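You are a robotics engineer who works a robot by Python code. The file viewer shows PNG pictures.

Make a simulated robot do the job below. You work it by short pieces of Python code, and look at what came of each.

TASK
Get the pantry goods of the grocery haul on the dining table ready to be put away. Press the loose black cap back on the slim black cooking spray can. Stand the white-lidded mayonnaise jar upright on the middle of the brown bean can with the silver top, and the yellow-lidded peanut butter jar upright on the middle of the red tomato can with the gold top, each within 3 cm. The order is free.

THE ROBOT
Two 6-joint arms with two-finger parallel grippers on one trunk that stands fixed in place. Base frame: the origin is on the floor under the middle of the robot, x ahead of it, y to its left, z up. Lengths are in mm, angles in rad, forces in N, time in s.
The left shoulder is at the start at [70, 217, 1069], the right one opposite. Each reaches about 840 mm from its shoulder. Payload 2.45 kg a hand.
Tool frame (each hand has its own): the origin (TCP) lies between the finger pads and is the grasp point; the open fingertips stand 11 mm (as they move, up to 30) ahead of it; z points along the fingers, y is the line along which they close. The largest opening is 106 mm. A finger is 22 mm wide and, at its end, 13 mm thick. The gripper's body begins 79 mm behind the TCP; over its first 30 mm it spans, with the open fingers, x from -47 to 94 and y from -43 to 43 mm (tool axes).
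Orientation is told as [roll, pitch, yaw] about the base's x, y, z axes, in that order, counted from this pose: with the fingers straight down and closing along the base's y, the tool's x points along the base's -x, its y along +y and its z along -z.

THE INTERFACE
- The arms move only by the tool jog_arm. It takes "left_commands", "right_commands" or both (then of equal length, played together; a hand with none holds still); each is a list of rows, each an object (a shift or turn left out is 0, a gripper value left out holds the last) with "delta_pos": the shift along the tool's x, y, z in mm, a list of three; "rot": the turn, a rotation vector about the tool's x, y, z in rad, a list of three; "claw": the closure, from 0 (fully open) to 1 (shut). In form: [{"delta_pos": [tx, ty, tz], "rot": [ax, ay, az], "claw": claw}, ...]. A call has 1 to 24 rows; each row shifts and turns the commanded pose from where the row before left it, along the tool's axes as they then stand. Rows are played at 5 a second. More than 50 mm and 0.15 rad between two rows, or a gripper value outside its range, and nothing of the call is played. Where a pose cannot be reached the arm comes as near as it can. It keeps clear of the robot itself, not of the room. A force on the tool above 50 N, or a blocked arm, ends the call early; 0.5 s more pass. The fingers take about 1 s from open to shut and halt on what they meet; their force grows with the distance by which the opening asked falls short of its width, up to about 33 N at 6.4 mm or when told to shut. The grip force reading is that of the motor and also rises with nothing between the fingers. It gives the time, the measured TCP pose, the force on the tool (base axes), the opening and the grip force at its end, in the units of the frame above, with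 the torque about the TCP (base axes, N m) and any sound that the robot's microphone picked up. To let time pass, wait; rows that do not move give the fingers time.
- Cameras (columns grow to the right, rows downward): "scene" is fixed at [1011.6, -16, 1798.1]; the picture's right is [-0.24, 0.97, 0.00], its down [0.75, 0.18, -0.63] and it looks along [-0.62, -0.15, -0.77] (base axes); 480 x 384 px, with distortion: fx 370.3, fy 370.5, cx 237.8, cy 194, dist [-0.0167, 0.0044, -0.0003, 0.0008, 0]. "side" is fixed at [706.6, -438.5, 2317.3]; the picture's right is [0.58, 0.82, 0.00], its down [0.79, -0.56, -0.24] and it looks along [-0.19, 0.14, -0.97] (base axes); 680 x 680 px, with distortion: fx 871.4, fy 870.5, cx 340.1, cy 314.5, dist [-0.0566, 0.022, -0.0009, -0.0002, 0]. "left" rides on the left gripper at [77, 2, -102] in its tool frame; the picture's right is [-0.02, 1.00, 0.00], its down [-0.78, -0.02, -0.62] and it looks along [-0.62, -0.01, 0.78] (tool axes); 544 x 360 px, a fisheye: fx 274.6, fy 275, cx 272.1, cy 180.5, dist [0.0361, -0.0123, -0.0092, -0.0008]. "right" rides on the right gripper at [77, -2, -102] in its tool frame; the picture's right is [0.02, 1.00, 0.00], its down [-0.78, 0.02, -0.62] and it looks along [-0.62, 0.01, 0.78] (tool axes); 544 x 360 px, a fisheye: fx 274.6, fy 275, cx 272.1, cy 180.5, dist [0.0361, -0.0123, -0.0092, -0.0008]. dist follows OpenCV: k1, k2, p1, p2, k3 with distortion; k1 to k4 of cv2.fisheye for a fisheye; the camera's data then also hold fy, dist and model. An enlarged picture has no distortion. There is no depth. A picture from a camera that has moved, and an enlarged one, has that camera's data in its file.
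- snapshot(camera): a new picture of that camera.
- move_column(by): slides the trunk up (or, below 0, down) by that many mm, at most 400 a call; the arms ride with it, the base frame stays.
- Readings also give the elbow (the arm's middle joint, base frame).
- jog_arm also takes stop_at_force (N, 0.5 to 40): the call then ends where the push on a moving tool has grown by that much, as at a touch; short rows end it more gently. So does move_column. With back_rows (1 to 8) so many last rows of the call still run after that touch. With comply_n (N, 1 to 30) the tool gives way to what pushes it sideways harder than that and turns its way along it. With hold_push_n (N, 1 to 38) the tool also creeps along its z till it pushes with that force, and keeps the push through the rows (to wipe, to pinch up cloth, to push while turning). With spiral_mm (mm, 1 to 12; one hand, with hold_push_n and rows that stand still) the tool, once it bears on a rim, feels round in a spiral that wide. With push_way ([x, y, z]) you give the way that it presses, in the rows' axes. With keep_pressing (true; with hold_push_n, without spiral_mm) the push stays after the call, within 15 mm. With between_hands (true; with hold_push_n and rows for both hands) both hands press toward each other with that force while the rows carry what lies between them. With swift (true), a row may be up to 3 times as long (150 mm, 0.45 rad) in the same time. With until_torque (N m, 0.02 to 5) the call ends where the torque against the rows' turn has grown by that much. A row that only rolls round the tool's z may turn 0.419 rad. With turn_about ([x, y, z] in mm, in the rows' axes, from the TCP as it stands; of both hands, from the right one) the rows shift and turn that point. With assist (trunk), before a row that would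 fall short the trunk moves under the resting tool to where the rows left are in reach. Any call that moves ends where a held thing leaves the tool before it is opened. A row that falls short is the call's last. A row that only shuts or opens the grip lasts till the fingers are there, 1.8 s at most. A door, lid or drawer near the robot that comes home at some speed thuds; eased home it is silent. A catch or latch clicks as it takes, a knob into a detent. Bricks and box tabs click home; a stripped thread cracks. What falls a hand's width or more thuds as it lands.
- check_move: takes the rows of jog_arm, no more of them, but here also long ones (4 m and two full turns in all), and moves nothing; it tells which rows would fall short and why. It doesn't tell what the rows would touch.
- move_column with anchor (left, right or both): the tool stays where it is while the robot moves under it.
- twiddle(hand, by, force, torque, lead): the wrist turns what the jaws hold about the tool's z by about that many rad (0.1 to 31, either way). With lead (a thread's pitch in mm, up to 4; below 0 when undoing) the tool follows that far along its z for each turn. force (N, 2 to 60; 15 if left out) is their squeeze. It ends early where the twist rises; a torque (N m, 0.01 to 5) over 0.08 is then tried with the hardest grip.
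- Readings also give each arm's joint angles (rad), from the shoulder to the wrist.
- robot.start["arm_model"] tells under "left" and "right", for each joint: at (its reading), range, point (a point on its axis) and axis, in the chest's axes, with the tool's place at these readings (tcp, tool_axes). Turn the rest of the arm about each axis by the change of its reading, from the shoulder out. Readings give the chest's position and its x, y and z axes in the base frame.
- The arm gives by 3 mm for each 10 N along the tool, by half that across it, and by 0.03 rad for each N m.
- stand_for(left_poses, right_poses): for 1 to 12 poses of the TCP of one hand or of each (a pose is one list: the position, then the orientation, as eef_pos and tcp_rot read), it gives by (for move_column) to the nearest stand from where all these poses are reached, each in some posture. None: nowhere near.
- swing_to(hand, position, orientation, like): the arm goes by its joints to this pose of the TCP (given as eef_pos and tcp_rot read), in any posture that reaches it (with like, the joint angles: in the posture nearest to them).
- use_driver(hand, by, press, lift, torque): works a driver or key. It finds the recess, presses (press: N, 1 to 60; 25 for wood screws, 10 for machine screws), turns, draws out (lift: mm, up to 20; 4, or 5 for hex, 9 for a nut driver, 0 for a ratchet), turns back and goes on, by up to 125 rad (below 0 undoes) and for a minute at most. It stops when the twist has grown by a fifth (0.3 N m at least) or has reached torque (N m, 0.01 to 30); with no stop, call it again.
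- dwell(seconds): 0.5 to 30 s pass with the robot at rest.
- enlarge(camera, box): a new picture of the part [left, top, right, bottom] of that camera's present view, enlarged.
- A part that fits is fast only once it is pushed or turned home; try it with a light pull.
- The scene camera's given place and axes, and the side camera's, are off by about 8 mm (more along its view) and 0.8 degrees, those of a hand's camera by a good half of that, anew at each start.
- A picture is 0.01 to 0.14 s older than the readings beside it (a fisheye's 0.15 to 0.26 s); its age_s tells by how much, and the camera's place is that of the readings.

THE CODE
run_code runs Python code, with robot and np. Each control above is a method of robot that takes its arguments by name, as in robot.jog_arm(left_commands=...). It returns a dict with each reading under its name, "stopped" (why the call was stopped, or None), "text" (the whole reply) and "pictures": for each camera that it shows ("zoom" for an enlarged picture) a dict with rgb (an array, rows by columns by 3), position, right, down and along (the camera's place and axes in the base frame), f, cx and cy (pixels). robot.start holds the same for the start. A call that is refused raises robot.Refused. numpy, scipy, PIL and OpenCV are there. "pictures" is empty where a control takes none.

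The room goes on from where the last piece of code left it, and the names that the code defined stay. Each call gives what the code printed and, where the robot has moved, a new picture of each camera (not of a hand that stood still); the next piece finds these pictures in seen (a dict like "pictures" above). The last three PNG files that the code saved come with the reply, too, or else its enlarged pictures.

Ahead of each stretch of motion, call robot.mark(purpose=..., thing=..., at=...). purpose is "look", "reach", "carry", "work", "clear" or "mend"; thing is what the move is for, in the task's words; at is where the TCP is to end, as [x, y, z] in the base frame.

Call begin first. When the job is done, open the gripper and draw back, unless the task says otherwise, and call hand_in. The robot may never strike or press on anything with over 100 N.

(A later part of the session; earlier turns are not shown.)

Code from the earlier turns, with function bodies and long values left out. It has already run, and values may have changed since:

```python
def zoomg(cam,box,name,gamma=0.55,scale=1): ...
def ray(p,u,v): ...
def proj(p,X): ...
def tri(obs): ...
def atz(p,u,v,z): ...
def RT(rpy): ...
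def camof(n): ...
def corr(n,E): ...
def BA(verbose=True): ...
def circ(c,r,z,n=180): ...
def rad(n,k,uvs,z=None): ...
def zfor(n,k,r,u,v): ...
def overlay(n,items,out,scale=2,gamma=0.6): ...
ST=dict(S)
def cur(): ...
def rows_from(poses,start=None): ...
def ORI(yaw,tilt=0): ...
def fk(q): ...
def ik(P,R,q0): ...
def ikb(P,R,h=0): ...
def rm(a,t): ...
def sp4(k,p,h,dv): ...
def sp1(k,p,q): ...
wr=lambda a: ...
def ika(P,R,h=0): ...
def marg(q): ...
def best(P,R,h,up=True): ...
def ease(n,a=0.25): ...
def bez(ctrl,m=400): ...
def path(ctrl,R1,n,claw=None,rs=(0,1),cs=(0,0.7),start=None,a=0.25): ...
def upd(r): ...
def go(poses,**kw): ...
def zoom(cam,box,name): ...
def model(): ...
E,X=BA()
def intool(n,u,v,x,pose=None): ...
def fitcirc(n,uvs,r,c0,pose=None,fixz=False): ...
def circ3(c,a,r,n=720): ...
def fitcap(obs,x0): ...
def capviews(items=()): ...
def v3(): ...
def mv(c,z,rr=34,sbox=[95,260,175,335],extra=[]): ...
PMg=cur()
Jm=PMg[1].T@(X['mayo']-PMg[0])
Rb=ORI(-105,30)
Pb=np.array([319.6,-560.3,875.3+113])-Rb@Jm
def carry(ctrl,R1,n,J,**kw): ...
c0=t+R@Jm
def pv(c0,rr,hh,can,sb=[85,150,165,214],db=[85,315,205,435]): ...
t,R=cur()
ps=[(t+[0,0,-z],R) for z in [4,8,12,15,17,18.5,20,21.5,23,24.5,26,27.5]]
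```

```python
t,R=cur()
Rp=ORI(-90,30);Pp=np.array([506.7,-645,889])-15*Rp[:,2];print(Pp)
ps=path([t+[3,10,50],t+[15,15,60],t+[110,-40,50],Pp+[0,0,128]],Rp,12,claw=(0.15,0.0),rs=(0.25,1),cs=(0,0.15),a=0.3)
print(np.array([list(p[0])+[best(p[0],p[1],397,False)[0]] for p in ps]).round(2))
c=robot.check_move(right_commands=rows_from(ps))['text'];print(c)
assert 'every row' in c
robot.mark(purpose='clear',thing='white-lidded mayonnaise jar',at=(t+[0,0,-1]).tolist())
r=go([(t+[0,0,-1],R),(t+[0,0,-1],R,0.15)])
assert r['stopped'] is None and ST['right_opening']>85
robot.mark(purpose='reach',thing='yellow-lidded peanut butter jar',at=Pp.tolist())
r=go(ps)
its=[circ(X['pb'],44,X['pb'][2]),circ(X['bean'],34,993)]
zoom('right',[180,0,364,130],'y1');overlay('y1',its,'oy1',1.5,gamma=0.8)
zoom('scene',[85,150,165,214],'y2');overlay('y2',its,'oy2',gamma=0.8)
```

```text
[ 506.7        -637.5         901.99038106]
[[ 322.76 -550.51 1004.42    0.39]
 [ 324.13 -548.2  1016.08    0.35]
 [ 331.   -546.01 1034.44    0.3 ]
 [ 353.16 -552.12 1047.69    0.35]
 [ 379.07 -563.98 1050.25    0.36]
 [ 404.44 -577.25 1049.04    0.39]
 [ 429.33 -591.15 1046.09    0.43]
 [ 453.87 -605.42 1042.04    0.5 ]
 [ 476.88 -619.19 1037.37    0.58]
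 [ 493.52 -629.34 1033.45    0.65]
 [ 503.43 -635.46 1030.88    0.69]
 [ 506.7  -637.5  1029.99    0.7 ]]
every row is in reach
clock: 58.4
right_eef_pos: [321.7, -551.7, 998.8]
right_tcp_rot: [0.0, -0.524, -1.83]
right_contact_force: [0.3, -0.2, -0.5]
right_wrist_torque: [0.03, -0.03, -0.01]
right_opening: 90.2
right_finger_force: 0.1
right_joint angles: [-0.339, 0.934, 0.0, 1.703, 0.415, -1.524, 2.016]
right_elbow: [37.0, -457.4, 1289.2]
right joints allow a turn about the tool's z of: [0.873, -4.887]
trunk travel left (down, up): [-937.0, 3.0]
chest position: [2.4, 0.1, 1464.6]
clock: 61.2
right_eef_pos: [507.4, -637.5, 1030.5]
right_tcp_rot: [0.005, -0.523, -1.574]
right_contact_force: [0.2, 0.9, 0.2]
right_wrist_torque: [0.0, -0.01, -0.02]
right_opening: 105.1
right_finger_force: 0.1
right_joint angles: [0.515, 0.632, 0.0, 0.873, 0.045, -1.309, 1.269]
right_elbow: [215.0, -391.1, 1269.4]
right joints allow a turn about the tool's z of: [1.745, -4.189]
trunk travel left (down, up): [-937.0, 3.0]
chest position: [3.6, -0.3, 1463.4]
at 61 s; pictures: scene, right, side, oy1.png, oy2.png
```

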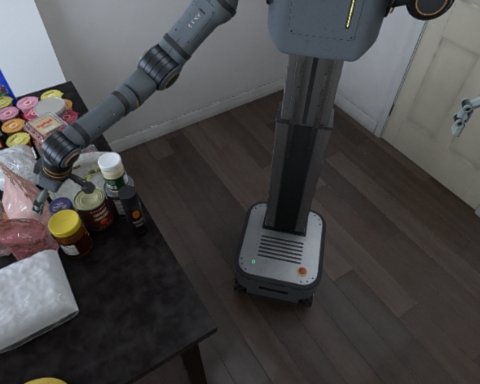

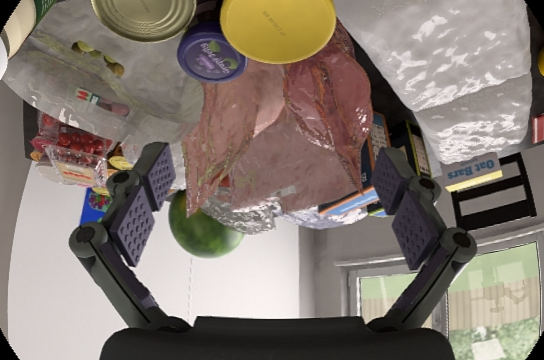

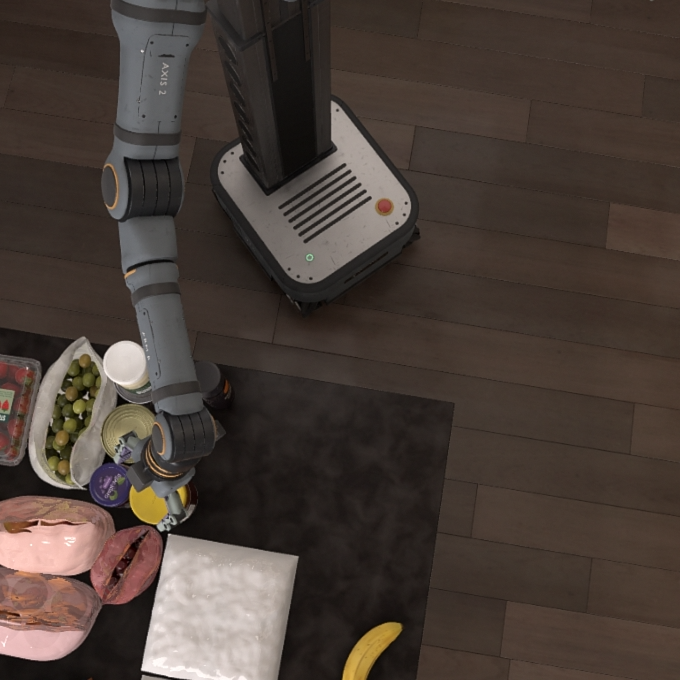

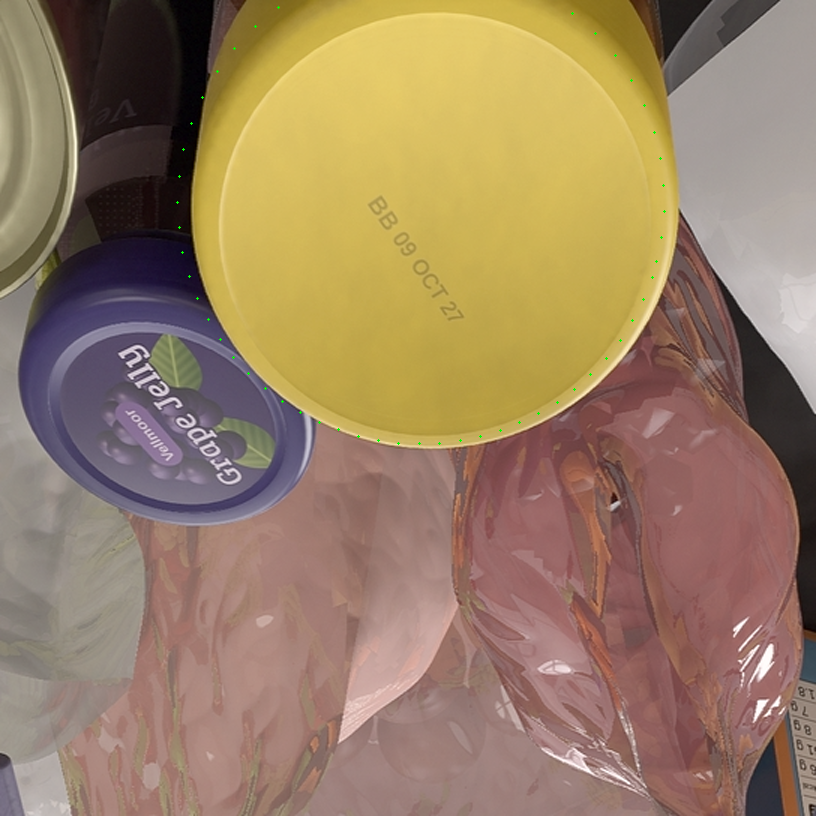

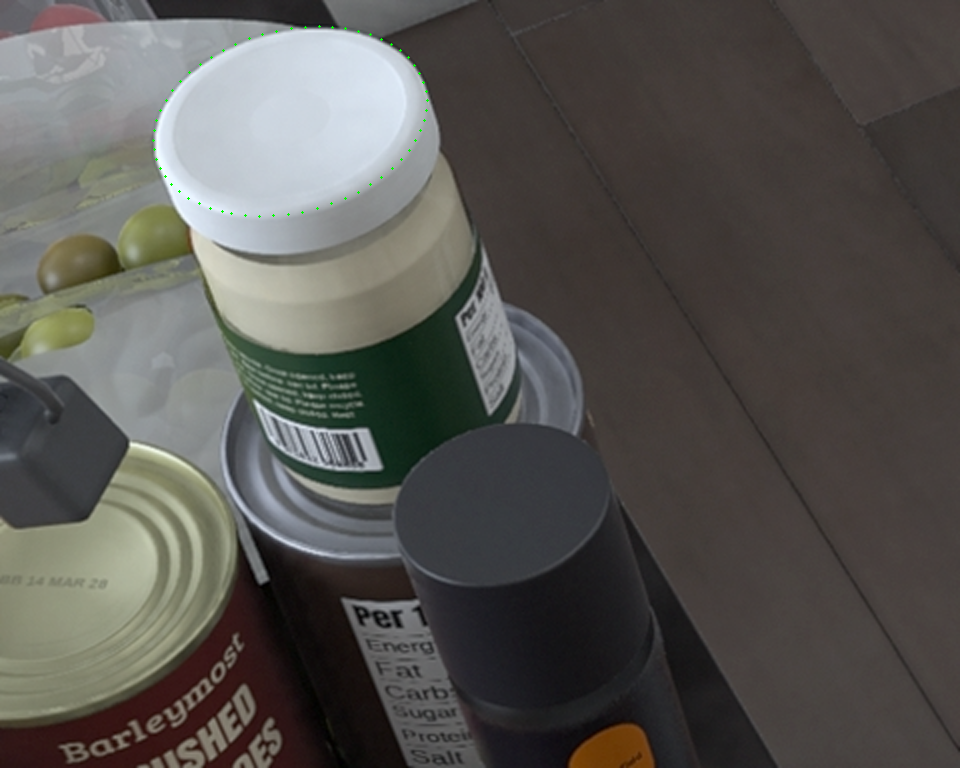

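```python
r=upd(robot.move_column(by=-128))
mv(X['pb'],898.3,44,[30,175,120,247])
```

```text
clock: 63.5
right_eef_pos: [506.7, -637.1, 903.4]
right_tcp_rot: [0.006, -0.525, -1.573]
right_contact_force: [0.0, -0.8, 0.4]
right_wrist_torque: [0.0, 0.01, 0.0]
right_opening: 105.1
right_finger_force: 0.1
right_joint angles: [0.513, 0.632, 0.0, 0.873, 0.044, -1.307, 1.271]
right_elbow: [211.9, -392.0, 1140.2]
trunk travel left (down, up): [-809.0, 131.0]
chest position: [3.5, -0.9, 1337.0]
at 64 s; pictures: scene, right, left, side, oy1.png, oy2.png
```

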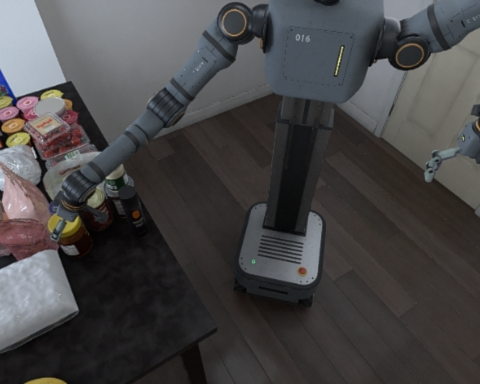

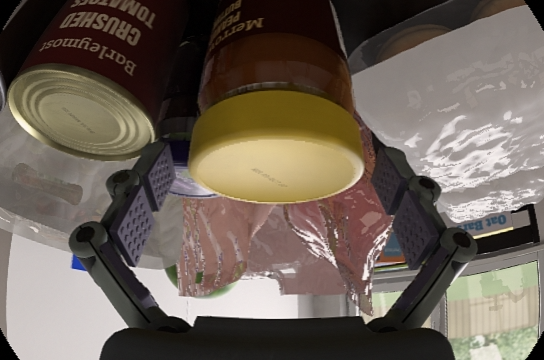

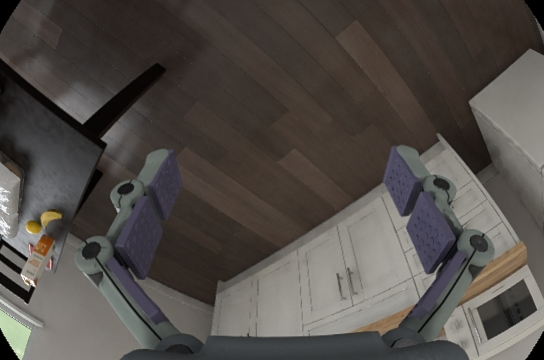

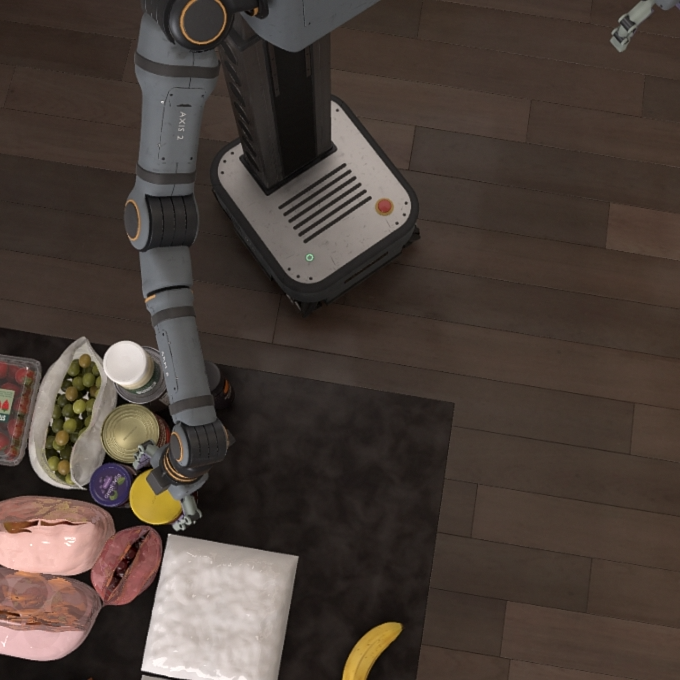

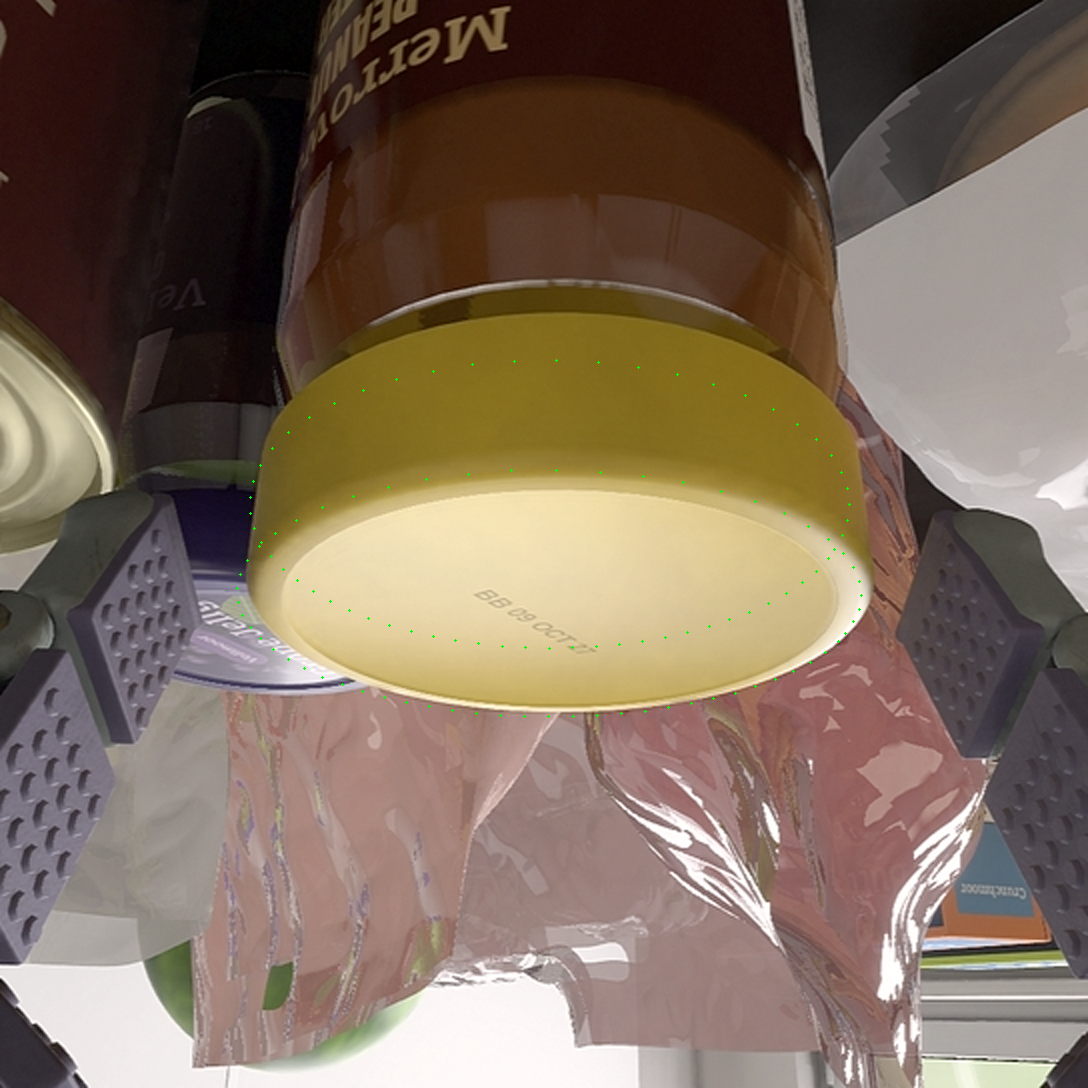

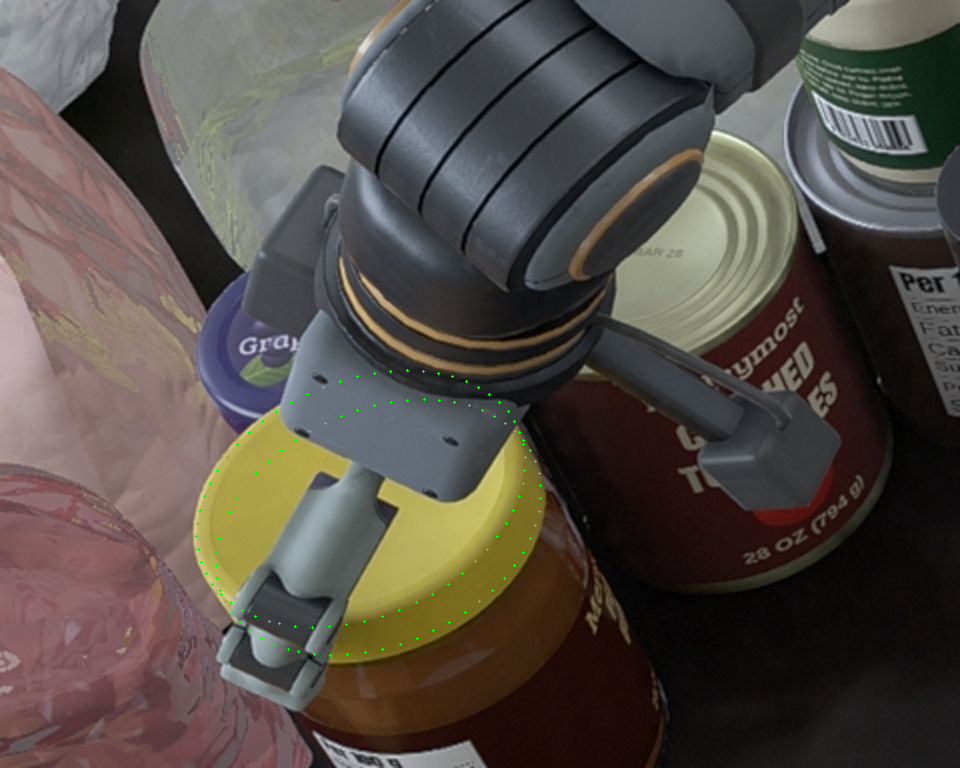

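```python
r=upd(robot.jog_arm(right_commands=[{'delta_pos':[0,1.5,4],'claw':0.08},{'claw':0.22},{}]))
PPg=cur()
mv(X['pb'],898.3,44,[30,175,120,247])
```

```text
clock: 64.9
right_eef_pos: [508.6, -639.4, 900.2]
right_tcp_rot: [0.004, -0.525, -1.576]
right_contact_force: [-1.2, -0.5, 2.9]
right_mean force: [-1.38, -0.18, 1.81]
right_wrist_torque: [-0.01, 0.01, -0.07]
right_opening: 90.4
right_finger_force: 32.5
right_joint angles: [0.532, 0.623, 0.0, 0.838, 0.031, -1.288, 1.265]
right_elbow: [220.0, -389.8, 1144.3]
right joints allow a turn about the tool's z of: [1.745, -4.189]
trunk travel left (down, up): [-809.0, 131.0]
chest position: [3.7, -1.0, 1337.6]
at 65 s; pictures: scene, right, side, oy1.png, oy2.png
```

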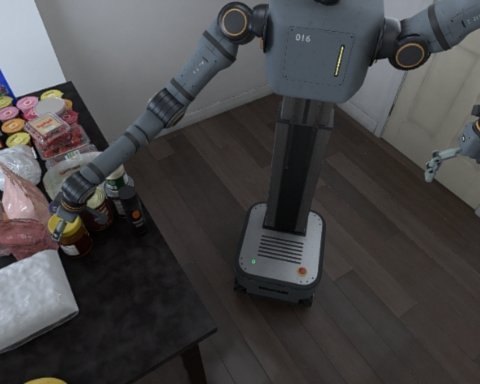

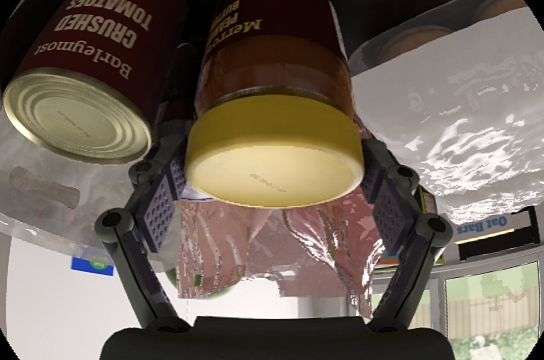

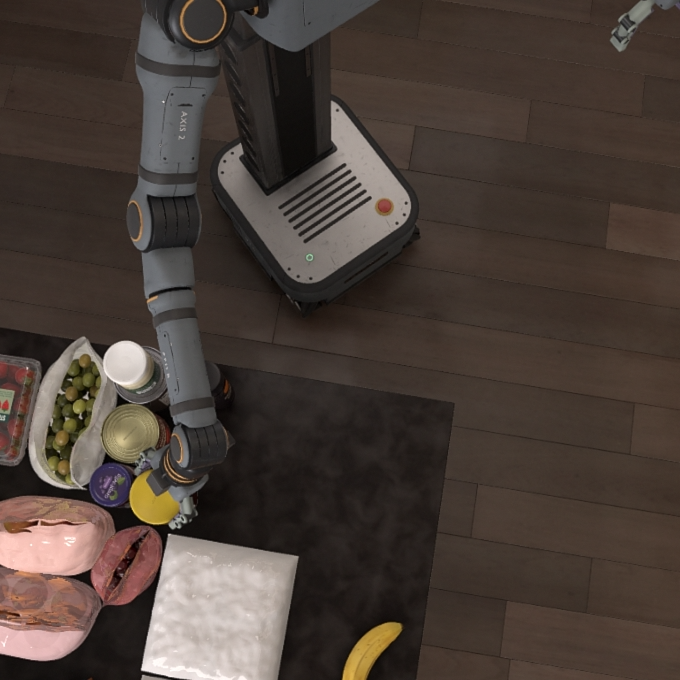

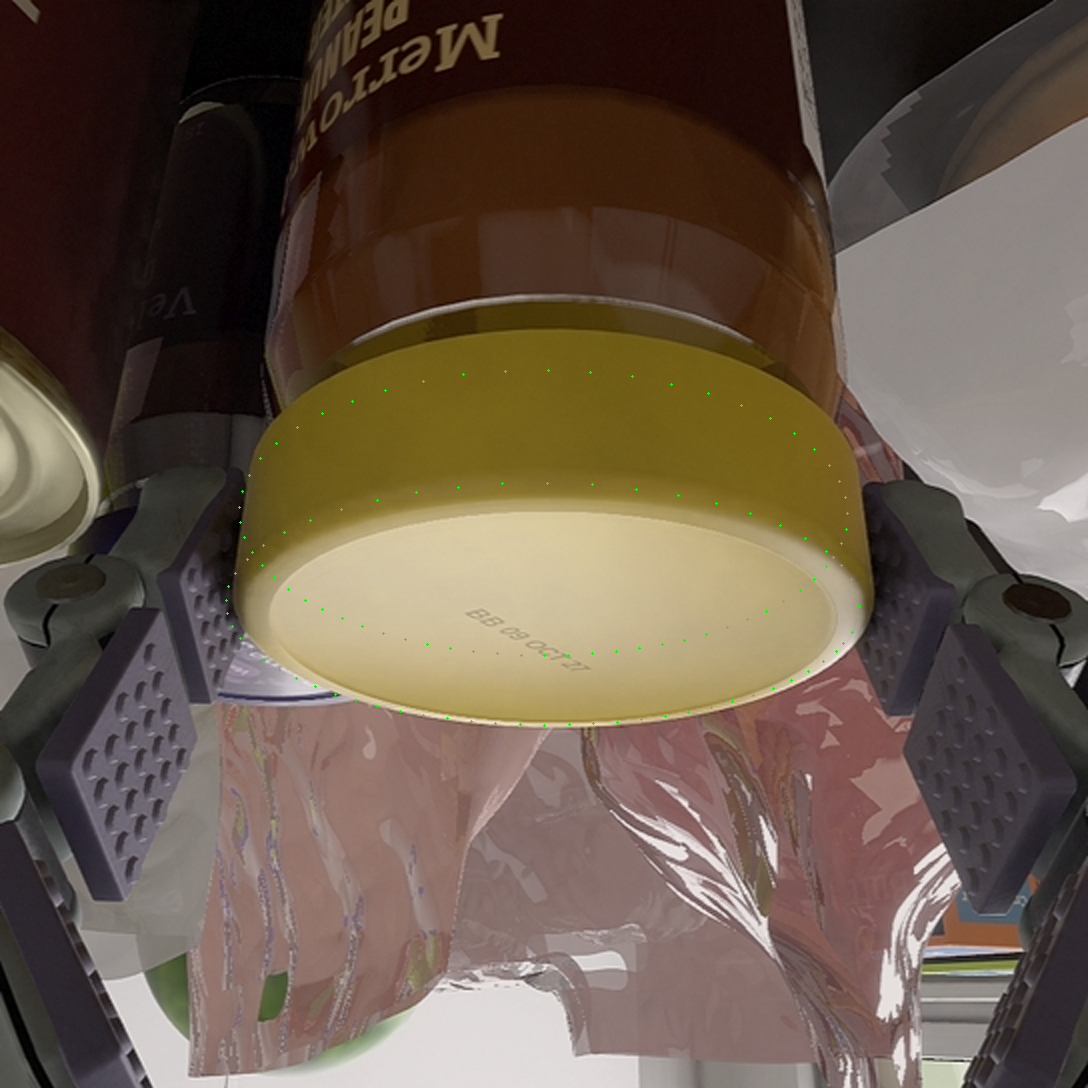

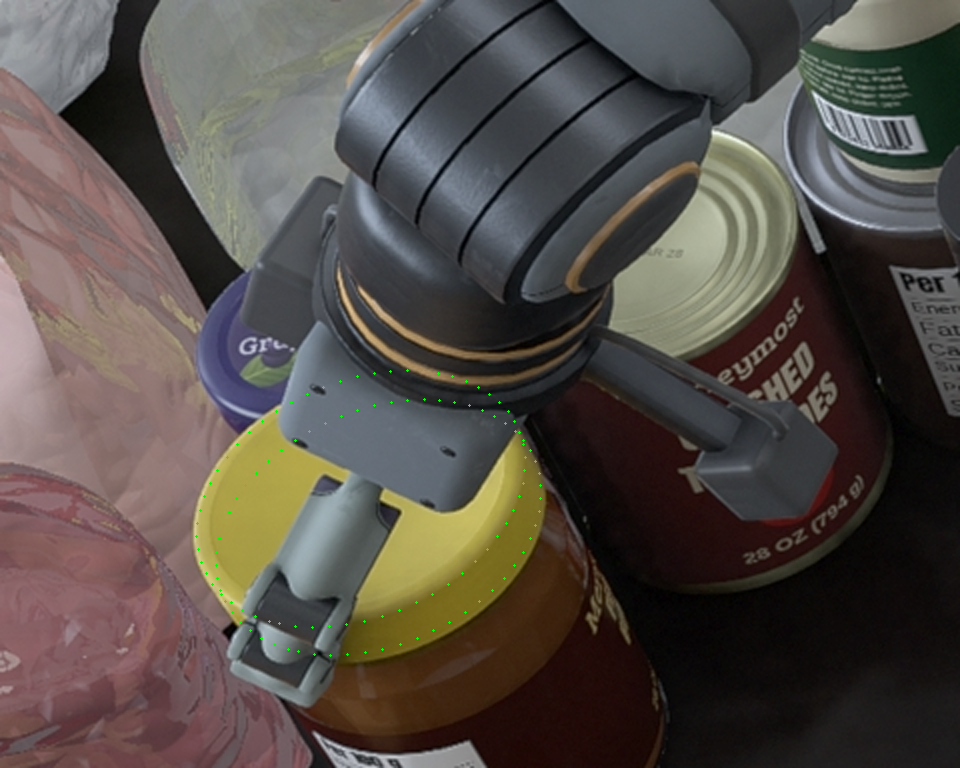

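```python
Jp=PPg[1].T@(np.array([508,-645.3,899.3])-PPg[0]);print(Jp)
Rt=ORI(-90,30);Pt=np.array([392,-629,899.3+118])-Rt@Jp;print(Pt)
robot.mark(purpose='carry',thing='yellow-lidded peanut butter jar',at=Pt.tolist())
r=upd(robot.move_column(by=129))
t,R=cur();c0=t+R@Jp;print(c0)
mv(c0,c0[2],44,[10,150,130,246])
ps=carry([(505,-640,1045),(420,-628,1045),(392,-629,1030)],Rt,10,Jp,a=0.35)
for P,Rr,k in ps:
    c=P+Rr@Jp;print(c.round(),round(np.linalg.norm((c-X['bean'])[:2])-84),round(np.linalg.norm((c-X['jelly'])[:2])-84),round(best(P,Rr,397,False)[0],2))
print(robot.check_move(right_commands=rows_from(ps))['text'])
```

```text
[-4.65695213 -0.58423564  3.73516606]
[ 392.58423564 -623.09937811 1018.20627263]
clock: 67.1
right_eef_pos: [509.5, -638.6, 1025.4]
right_tcp_rot: [0.001, -0.52, -1.574]
right_contact_force: [-0.2, -0.1, -8.3]
right_wrist_torque: [0.09, -0.01, 0.0]
right_opening: 90.4
right_finger_force: 32.1
right_joint angles: [0.527, 0.627, 0.0, 0.843, 0.038, -1.293, 1.265]
right_elbow: [216.1, -392.3, 1272.7]
trunk travel left (down, up): [-938.0, 2.0]
chest position: [4.9, -1.6, 1464.9]
[ 508.90060881 -644.49572158 1024.47199288]
[ 508. -644. 1027.] 122 1 0.71
[ 502. -642. 1032.] 116 -2 0.69
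[ 490. -639. 1037.] 103 -9 0.64
[ 472. -636. 1040.] 86 -15 0.61
[ 453. -634. 1041.] 68 -17 0.55
[ 434. -632. 1040.] 50 -15 0.5
[ 415. -630. 1037.] 34 -8 0.44
[ 402. -629. 1034.] 23 -1 0.4
[ 394. -629. 1031.] 17 3 0.38
[ 392. -629. 1030.] 16 4 0.37
every row is in reach
at 67 s; pictures: scene, right, left, side, oy1.png, oy2.png
```

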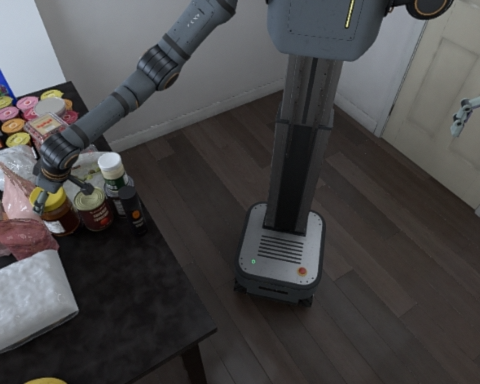

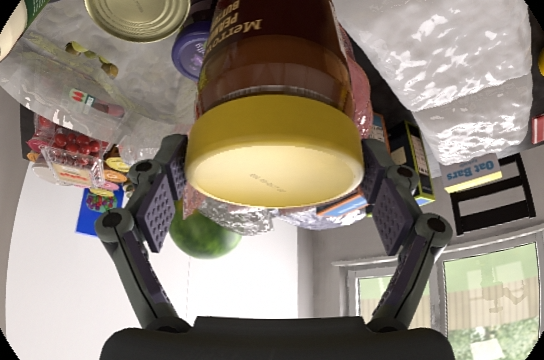

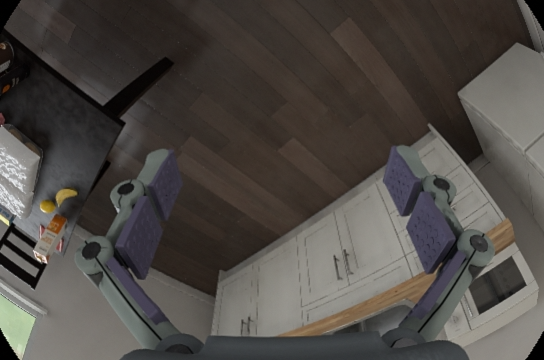

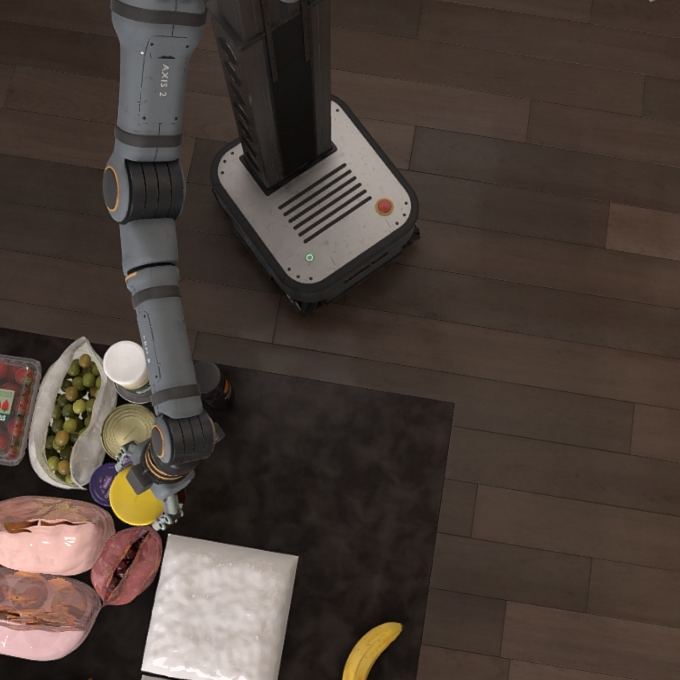

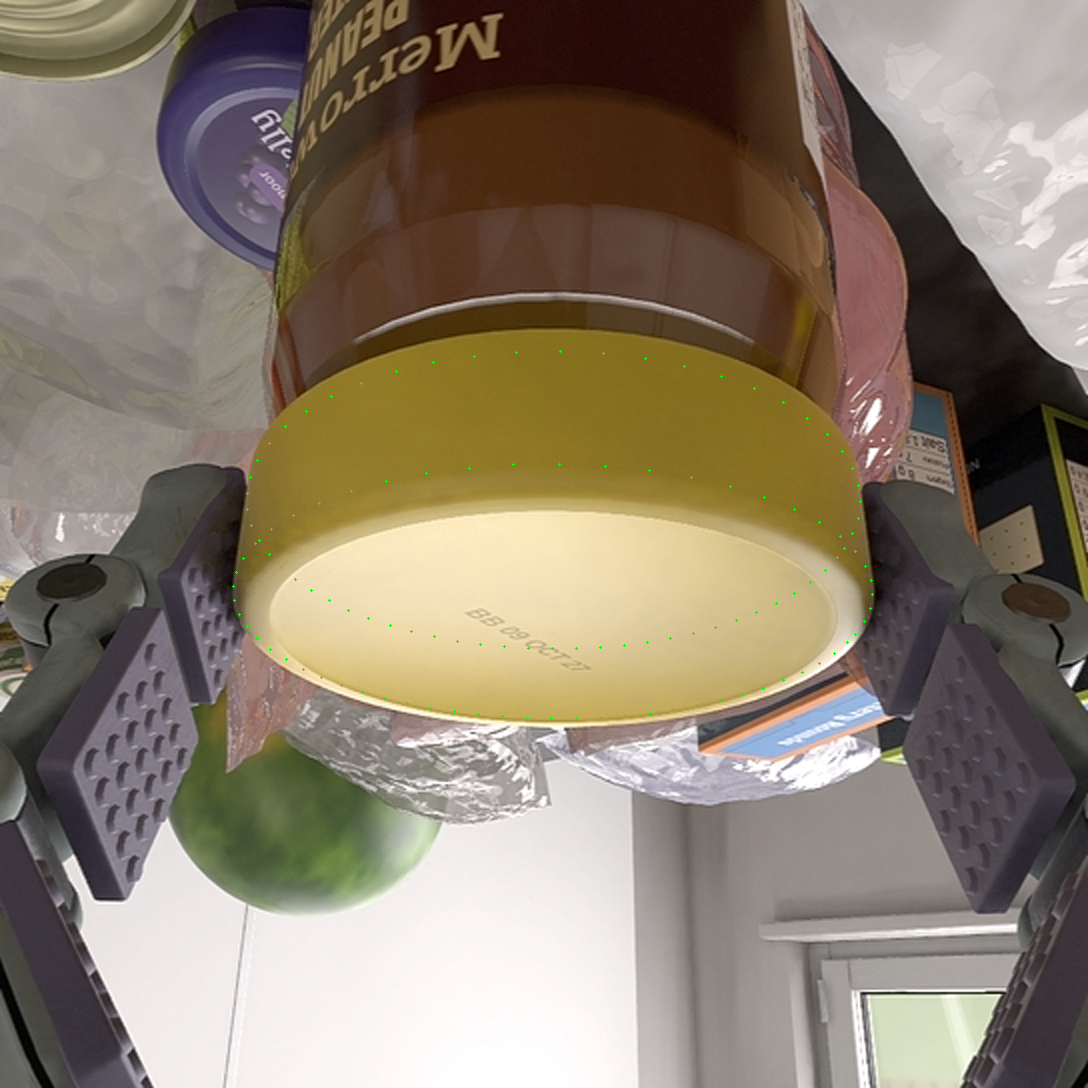

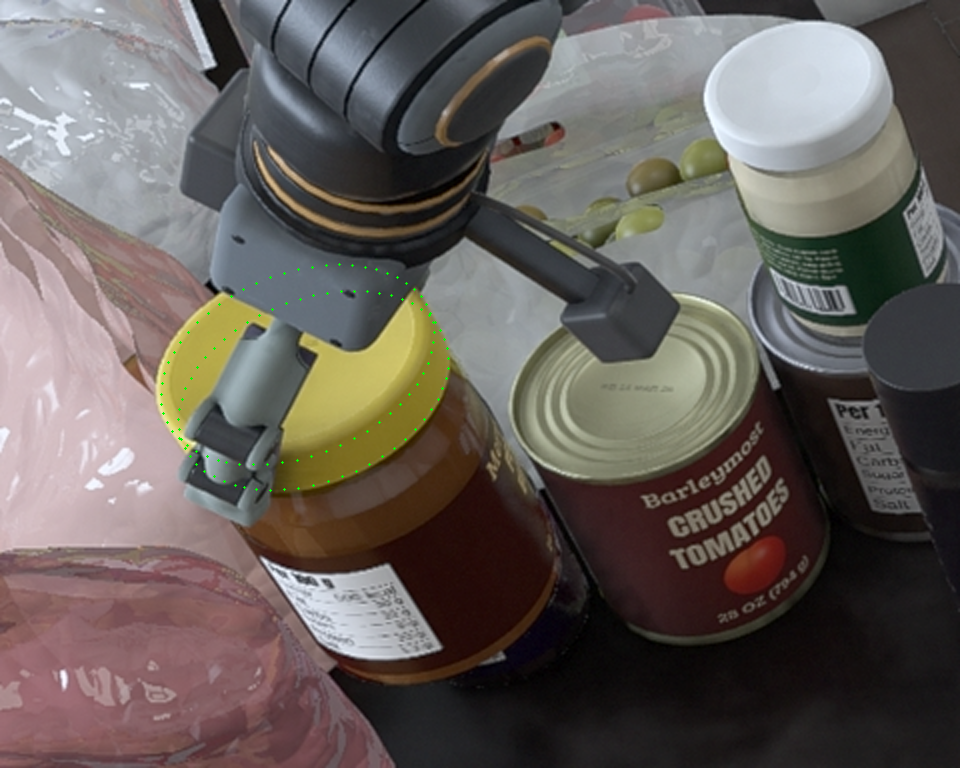

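```python
ps=carry([(510,-630,1052),(440,-612,1052),(392.3,-629,1034)],Rt,11,Jp,a=0.35)
for P,Rr,k in ps:
    c=P+Rr@Jp;print(c.round(),round(np.linalg.norm((c-X['bean'])[:2])-84),round(np.linalg.norm((c-X['jelly'])[:2])-84))
    assert np.linalg.norm((c-X['bean'])[:2])>98
c=robot.check_move(right_commands=rows_from(ps))['text'];assert 'every row' in c,c
r=go(ps)
t,R=cur();c0=t+R@Jp;print(c0)
pv(c0,45,141,'tom',[45,160,135,232],[70,370,190,490])
```

```text
[ 509. -643. 1027.] 123 2
[ 507. -640. 1033.] 119 3
[ 499. -634. 1040.] 110 1
[ 484. -628. 1045.] 94 -2
[ 466. -624. 1046.] 76 -5
[ 447. -622. 1046.] 58 -6
[ 429. -622. 1044.] 42 -5
[ 412. -624. 1040.] 28 -1
[ 401. -626. 1037.] 21 2
[ 394. -628. 1035.] 17 4
[ 392. -629. 1034.] 16 4
clock: 70.5
right_eef_pos: [391.1, -623.6, 1035.9]
right_tcp_rot: [-0.003, -0.526, -1.569]
right_contact_force: [0.8, 0.4, -8.5]
right_wrist_torque: [0.05, 0.04, 0.0]
right_opening: 90.4
right_finger_force: 32.7
right_joint angles: [-0.143, 0.997, 0.0, 1.496, 0.469, -1.379, 1.609]
right_elbow: [74.2, -463.4, 1299.6]
right joints allow a turn about the tool's z of: [1.396, -4.538]
trunk travel left (down, up): [-938.0, 2.0]
chest position: [3.5, -3.5, 1465.8]
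[ 390.51516419 -629.50295268 1035.009429  ]
at 70 s; pictures: scene, right, side, oy1.png, oy2.png, oy3.png
```

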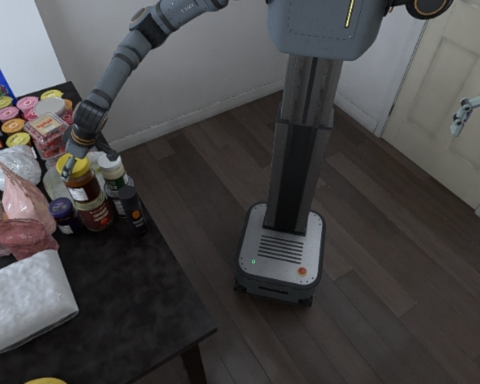

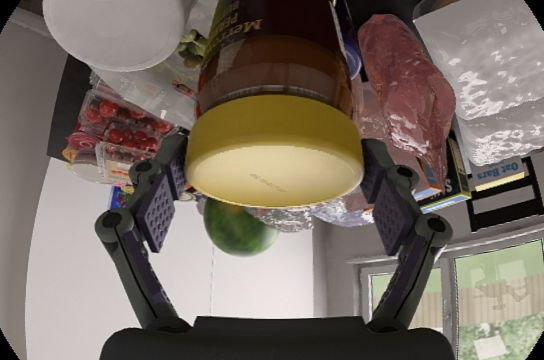

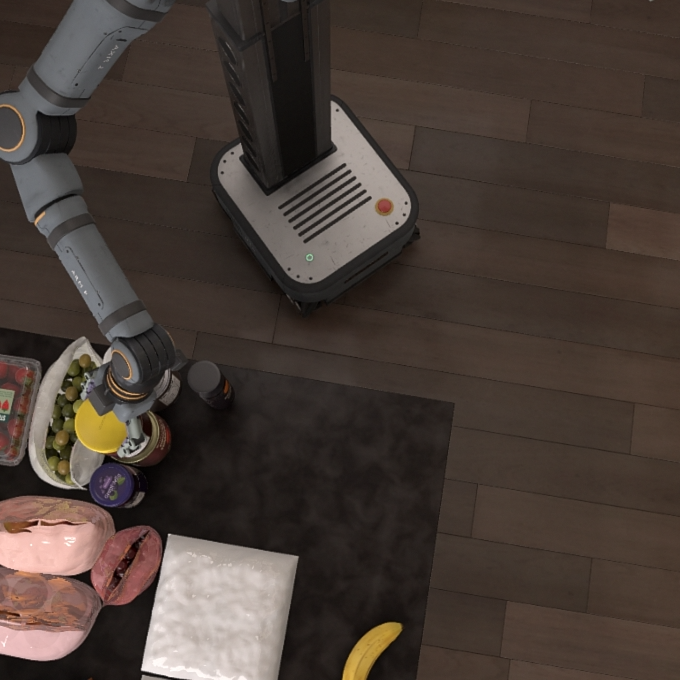

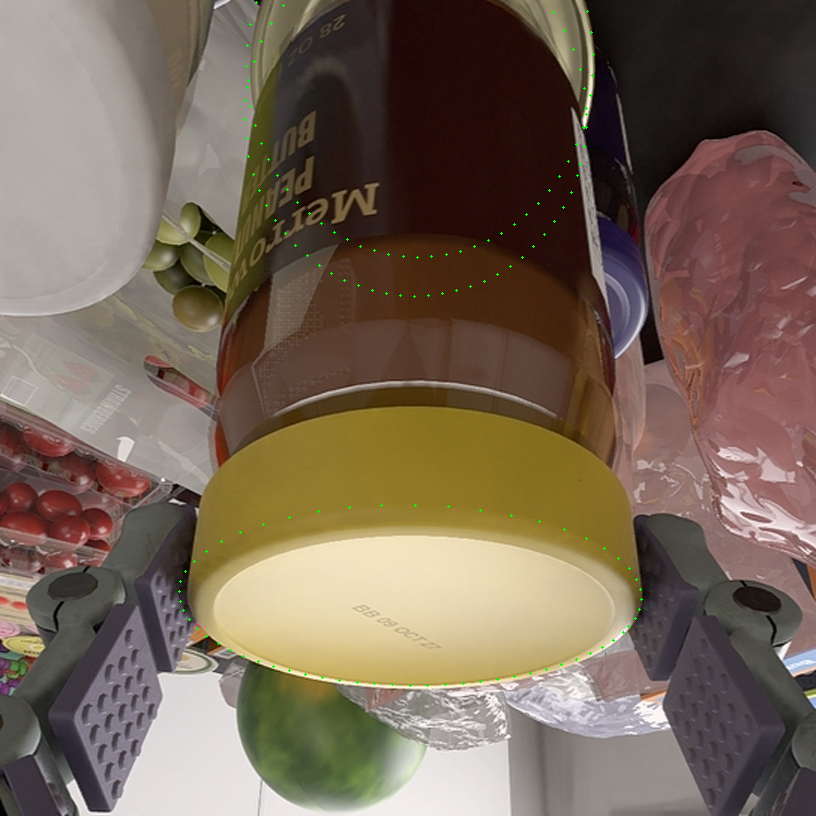

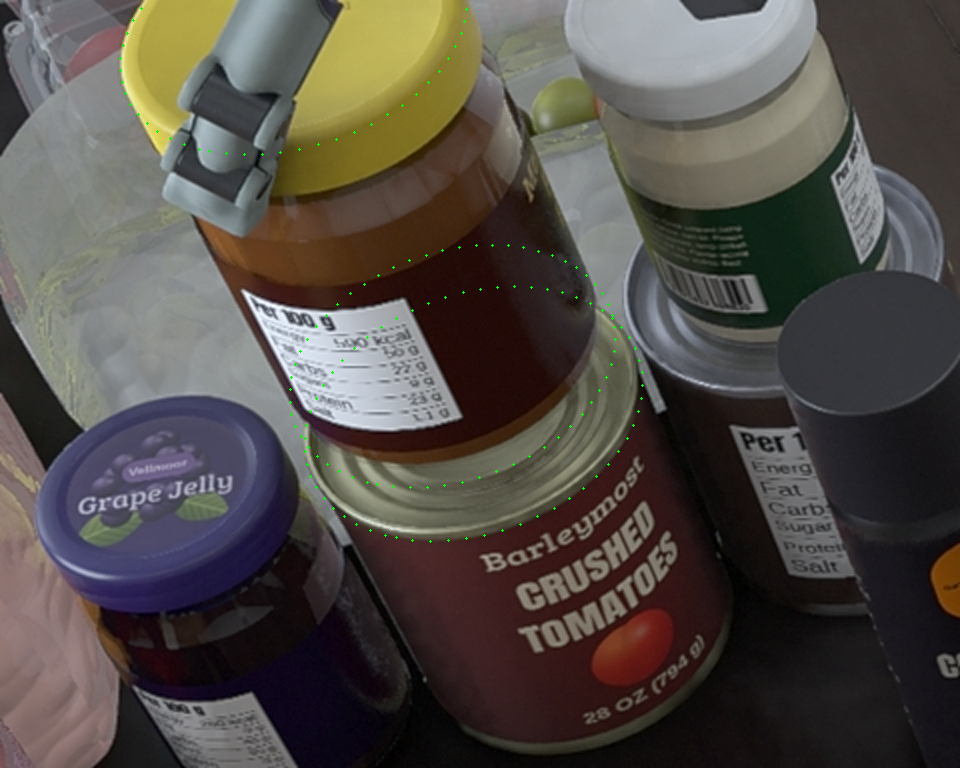

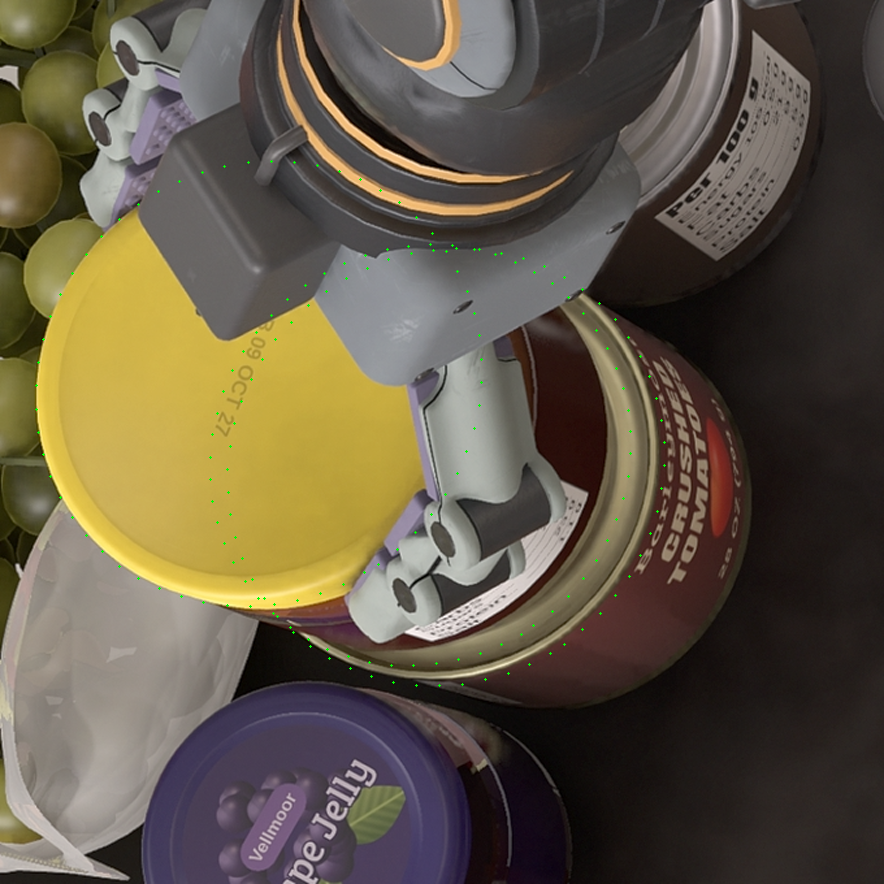

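```python
t,R=cur()
ps=[(t+[0.6,0.8,-z],R) for z in [4,8,12,14.5,16.5,18,19.5,21,22.5,24,25.5,27,28.5]]
r=go(ps,stop_at_force=8)
t,R=cur();c0=t+R@Jp;print(c0)
pv(c0,45,141,'tom',[45,155,140,231],[70,370,190,490])
```

```text
clock: 73.3
right_eef_pos: [391.5, -620.9, 1017.0]
right_tcp_rot: [0.0, -0.524, -1.57]
right_contact_force: [0.6, 0.6, -7.2]
right_wrist_torque: [0.08, -0.06, 0.02]
right_opening: 90.4
right_finger_force: 32.1
right_joint angles: [-0.112, 0.925, 0.0, 1.442, 0.405, -1.353, 1.578]
right_elbow: [81.4, -452.6, 1282.7]
right joints allow a turn about the tool's z of: [1.396, -4.538]
trunk travel left (down, up): [-938.0, 2.0]
chest position: [3.5, -3.0, 1465.7]
stopped in row 12 (right hand): the force on the tool changed by as much as was asked; the commanded pose now lies on the row's line, as far along as the tool got
[ 390.92046366 -626.8014484  1016.09609491]
at 73 s; pictures: scene, right, side, oy1.png, oy2.png, oy3.png
```

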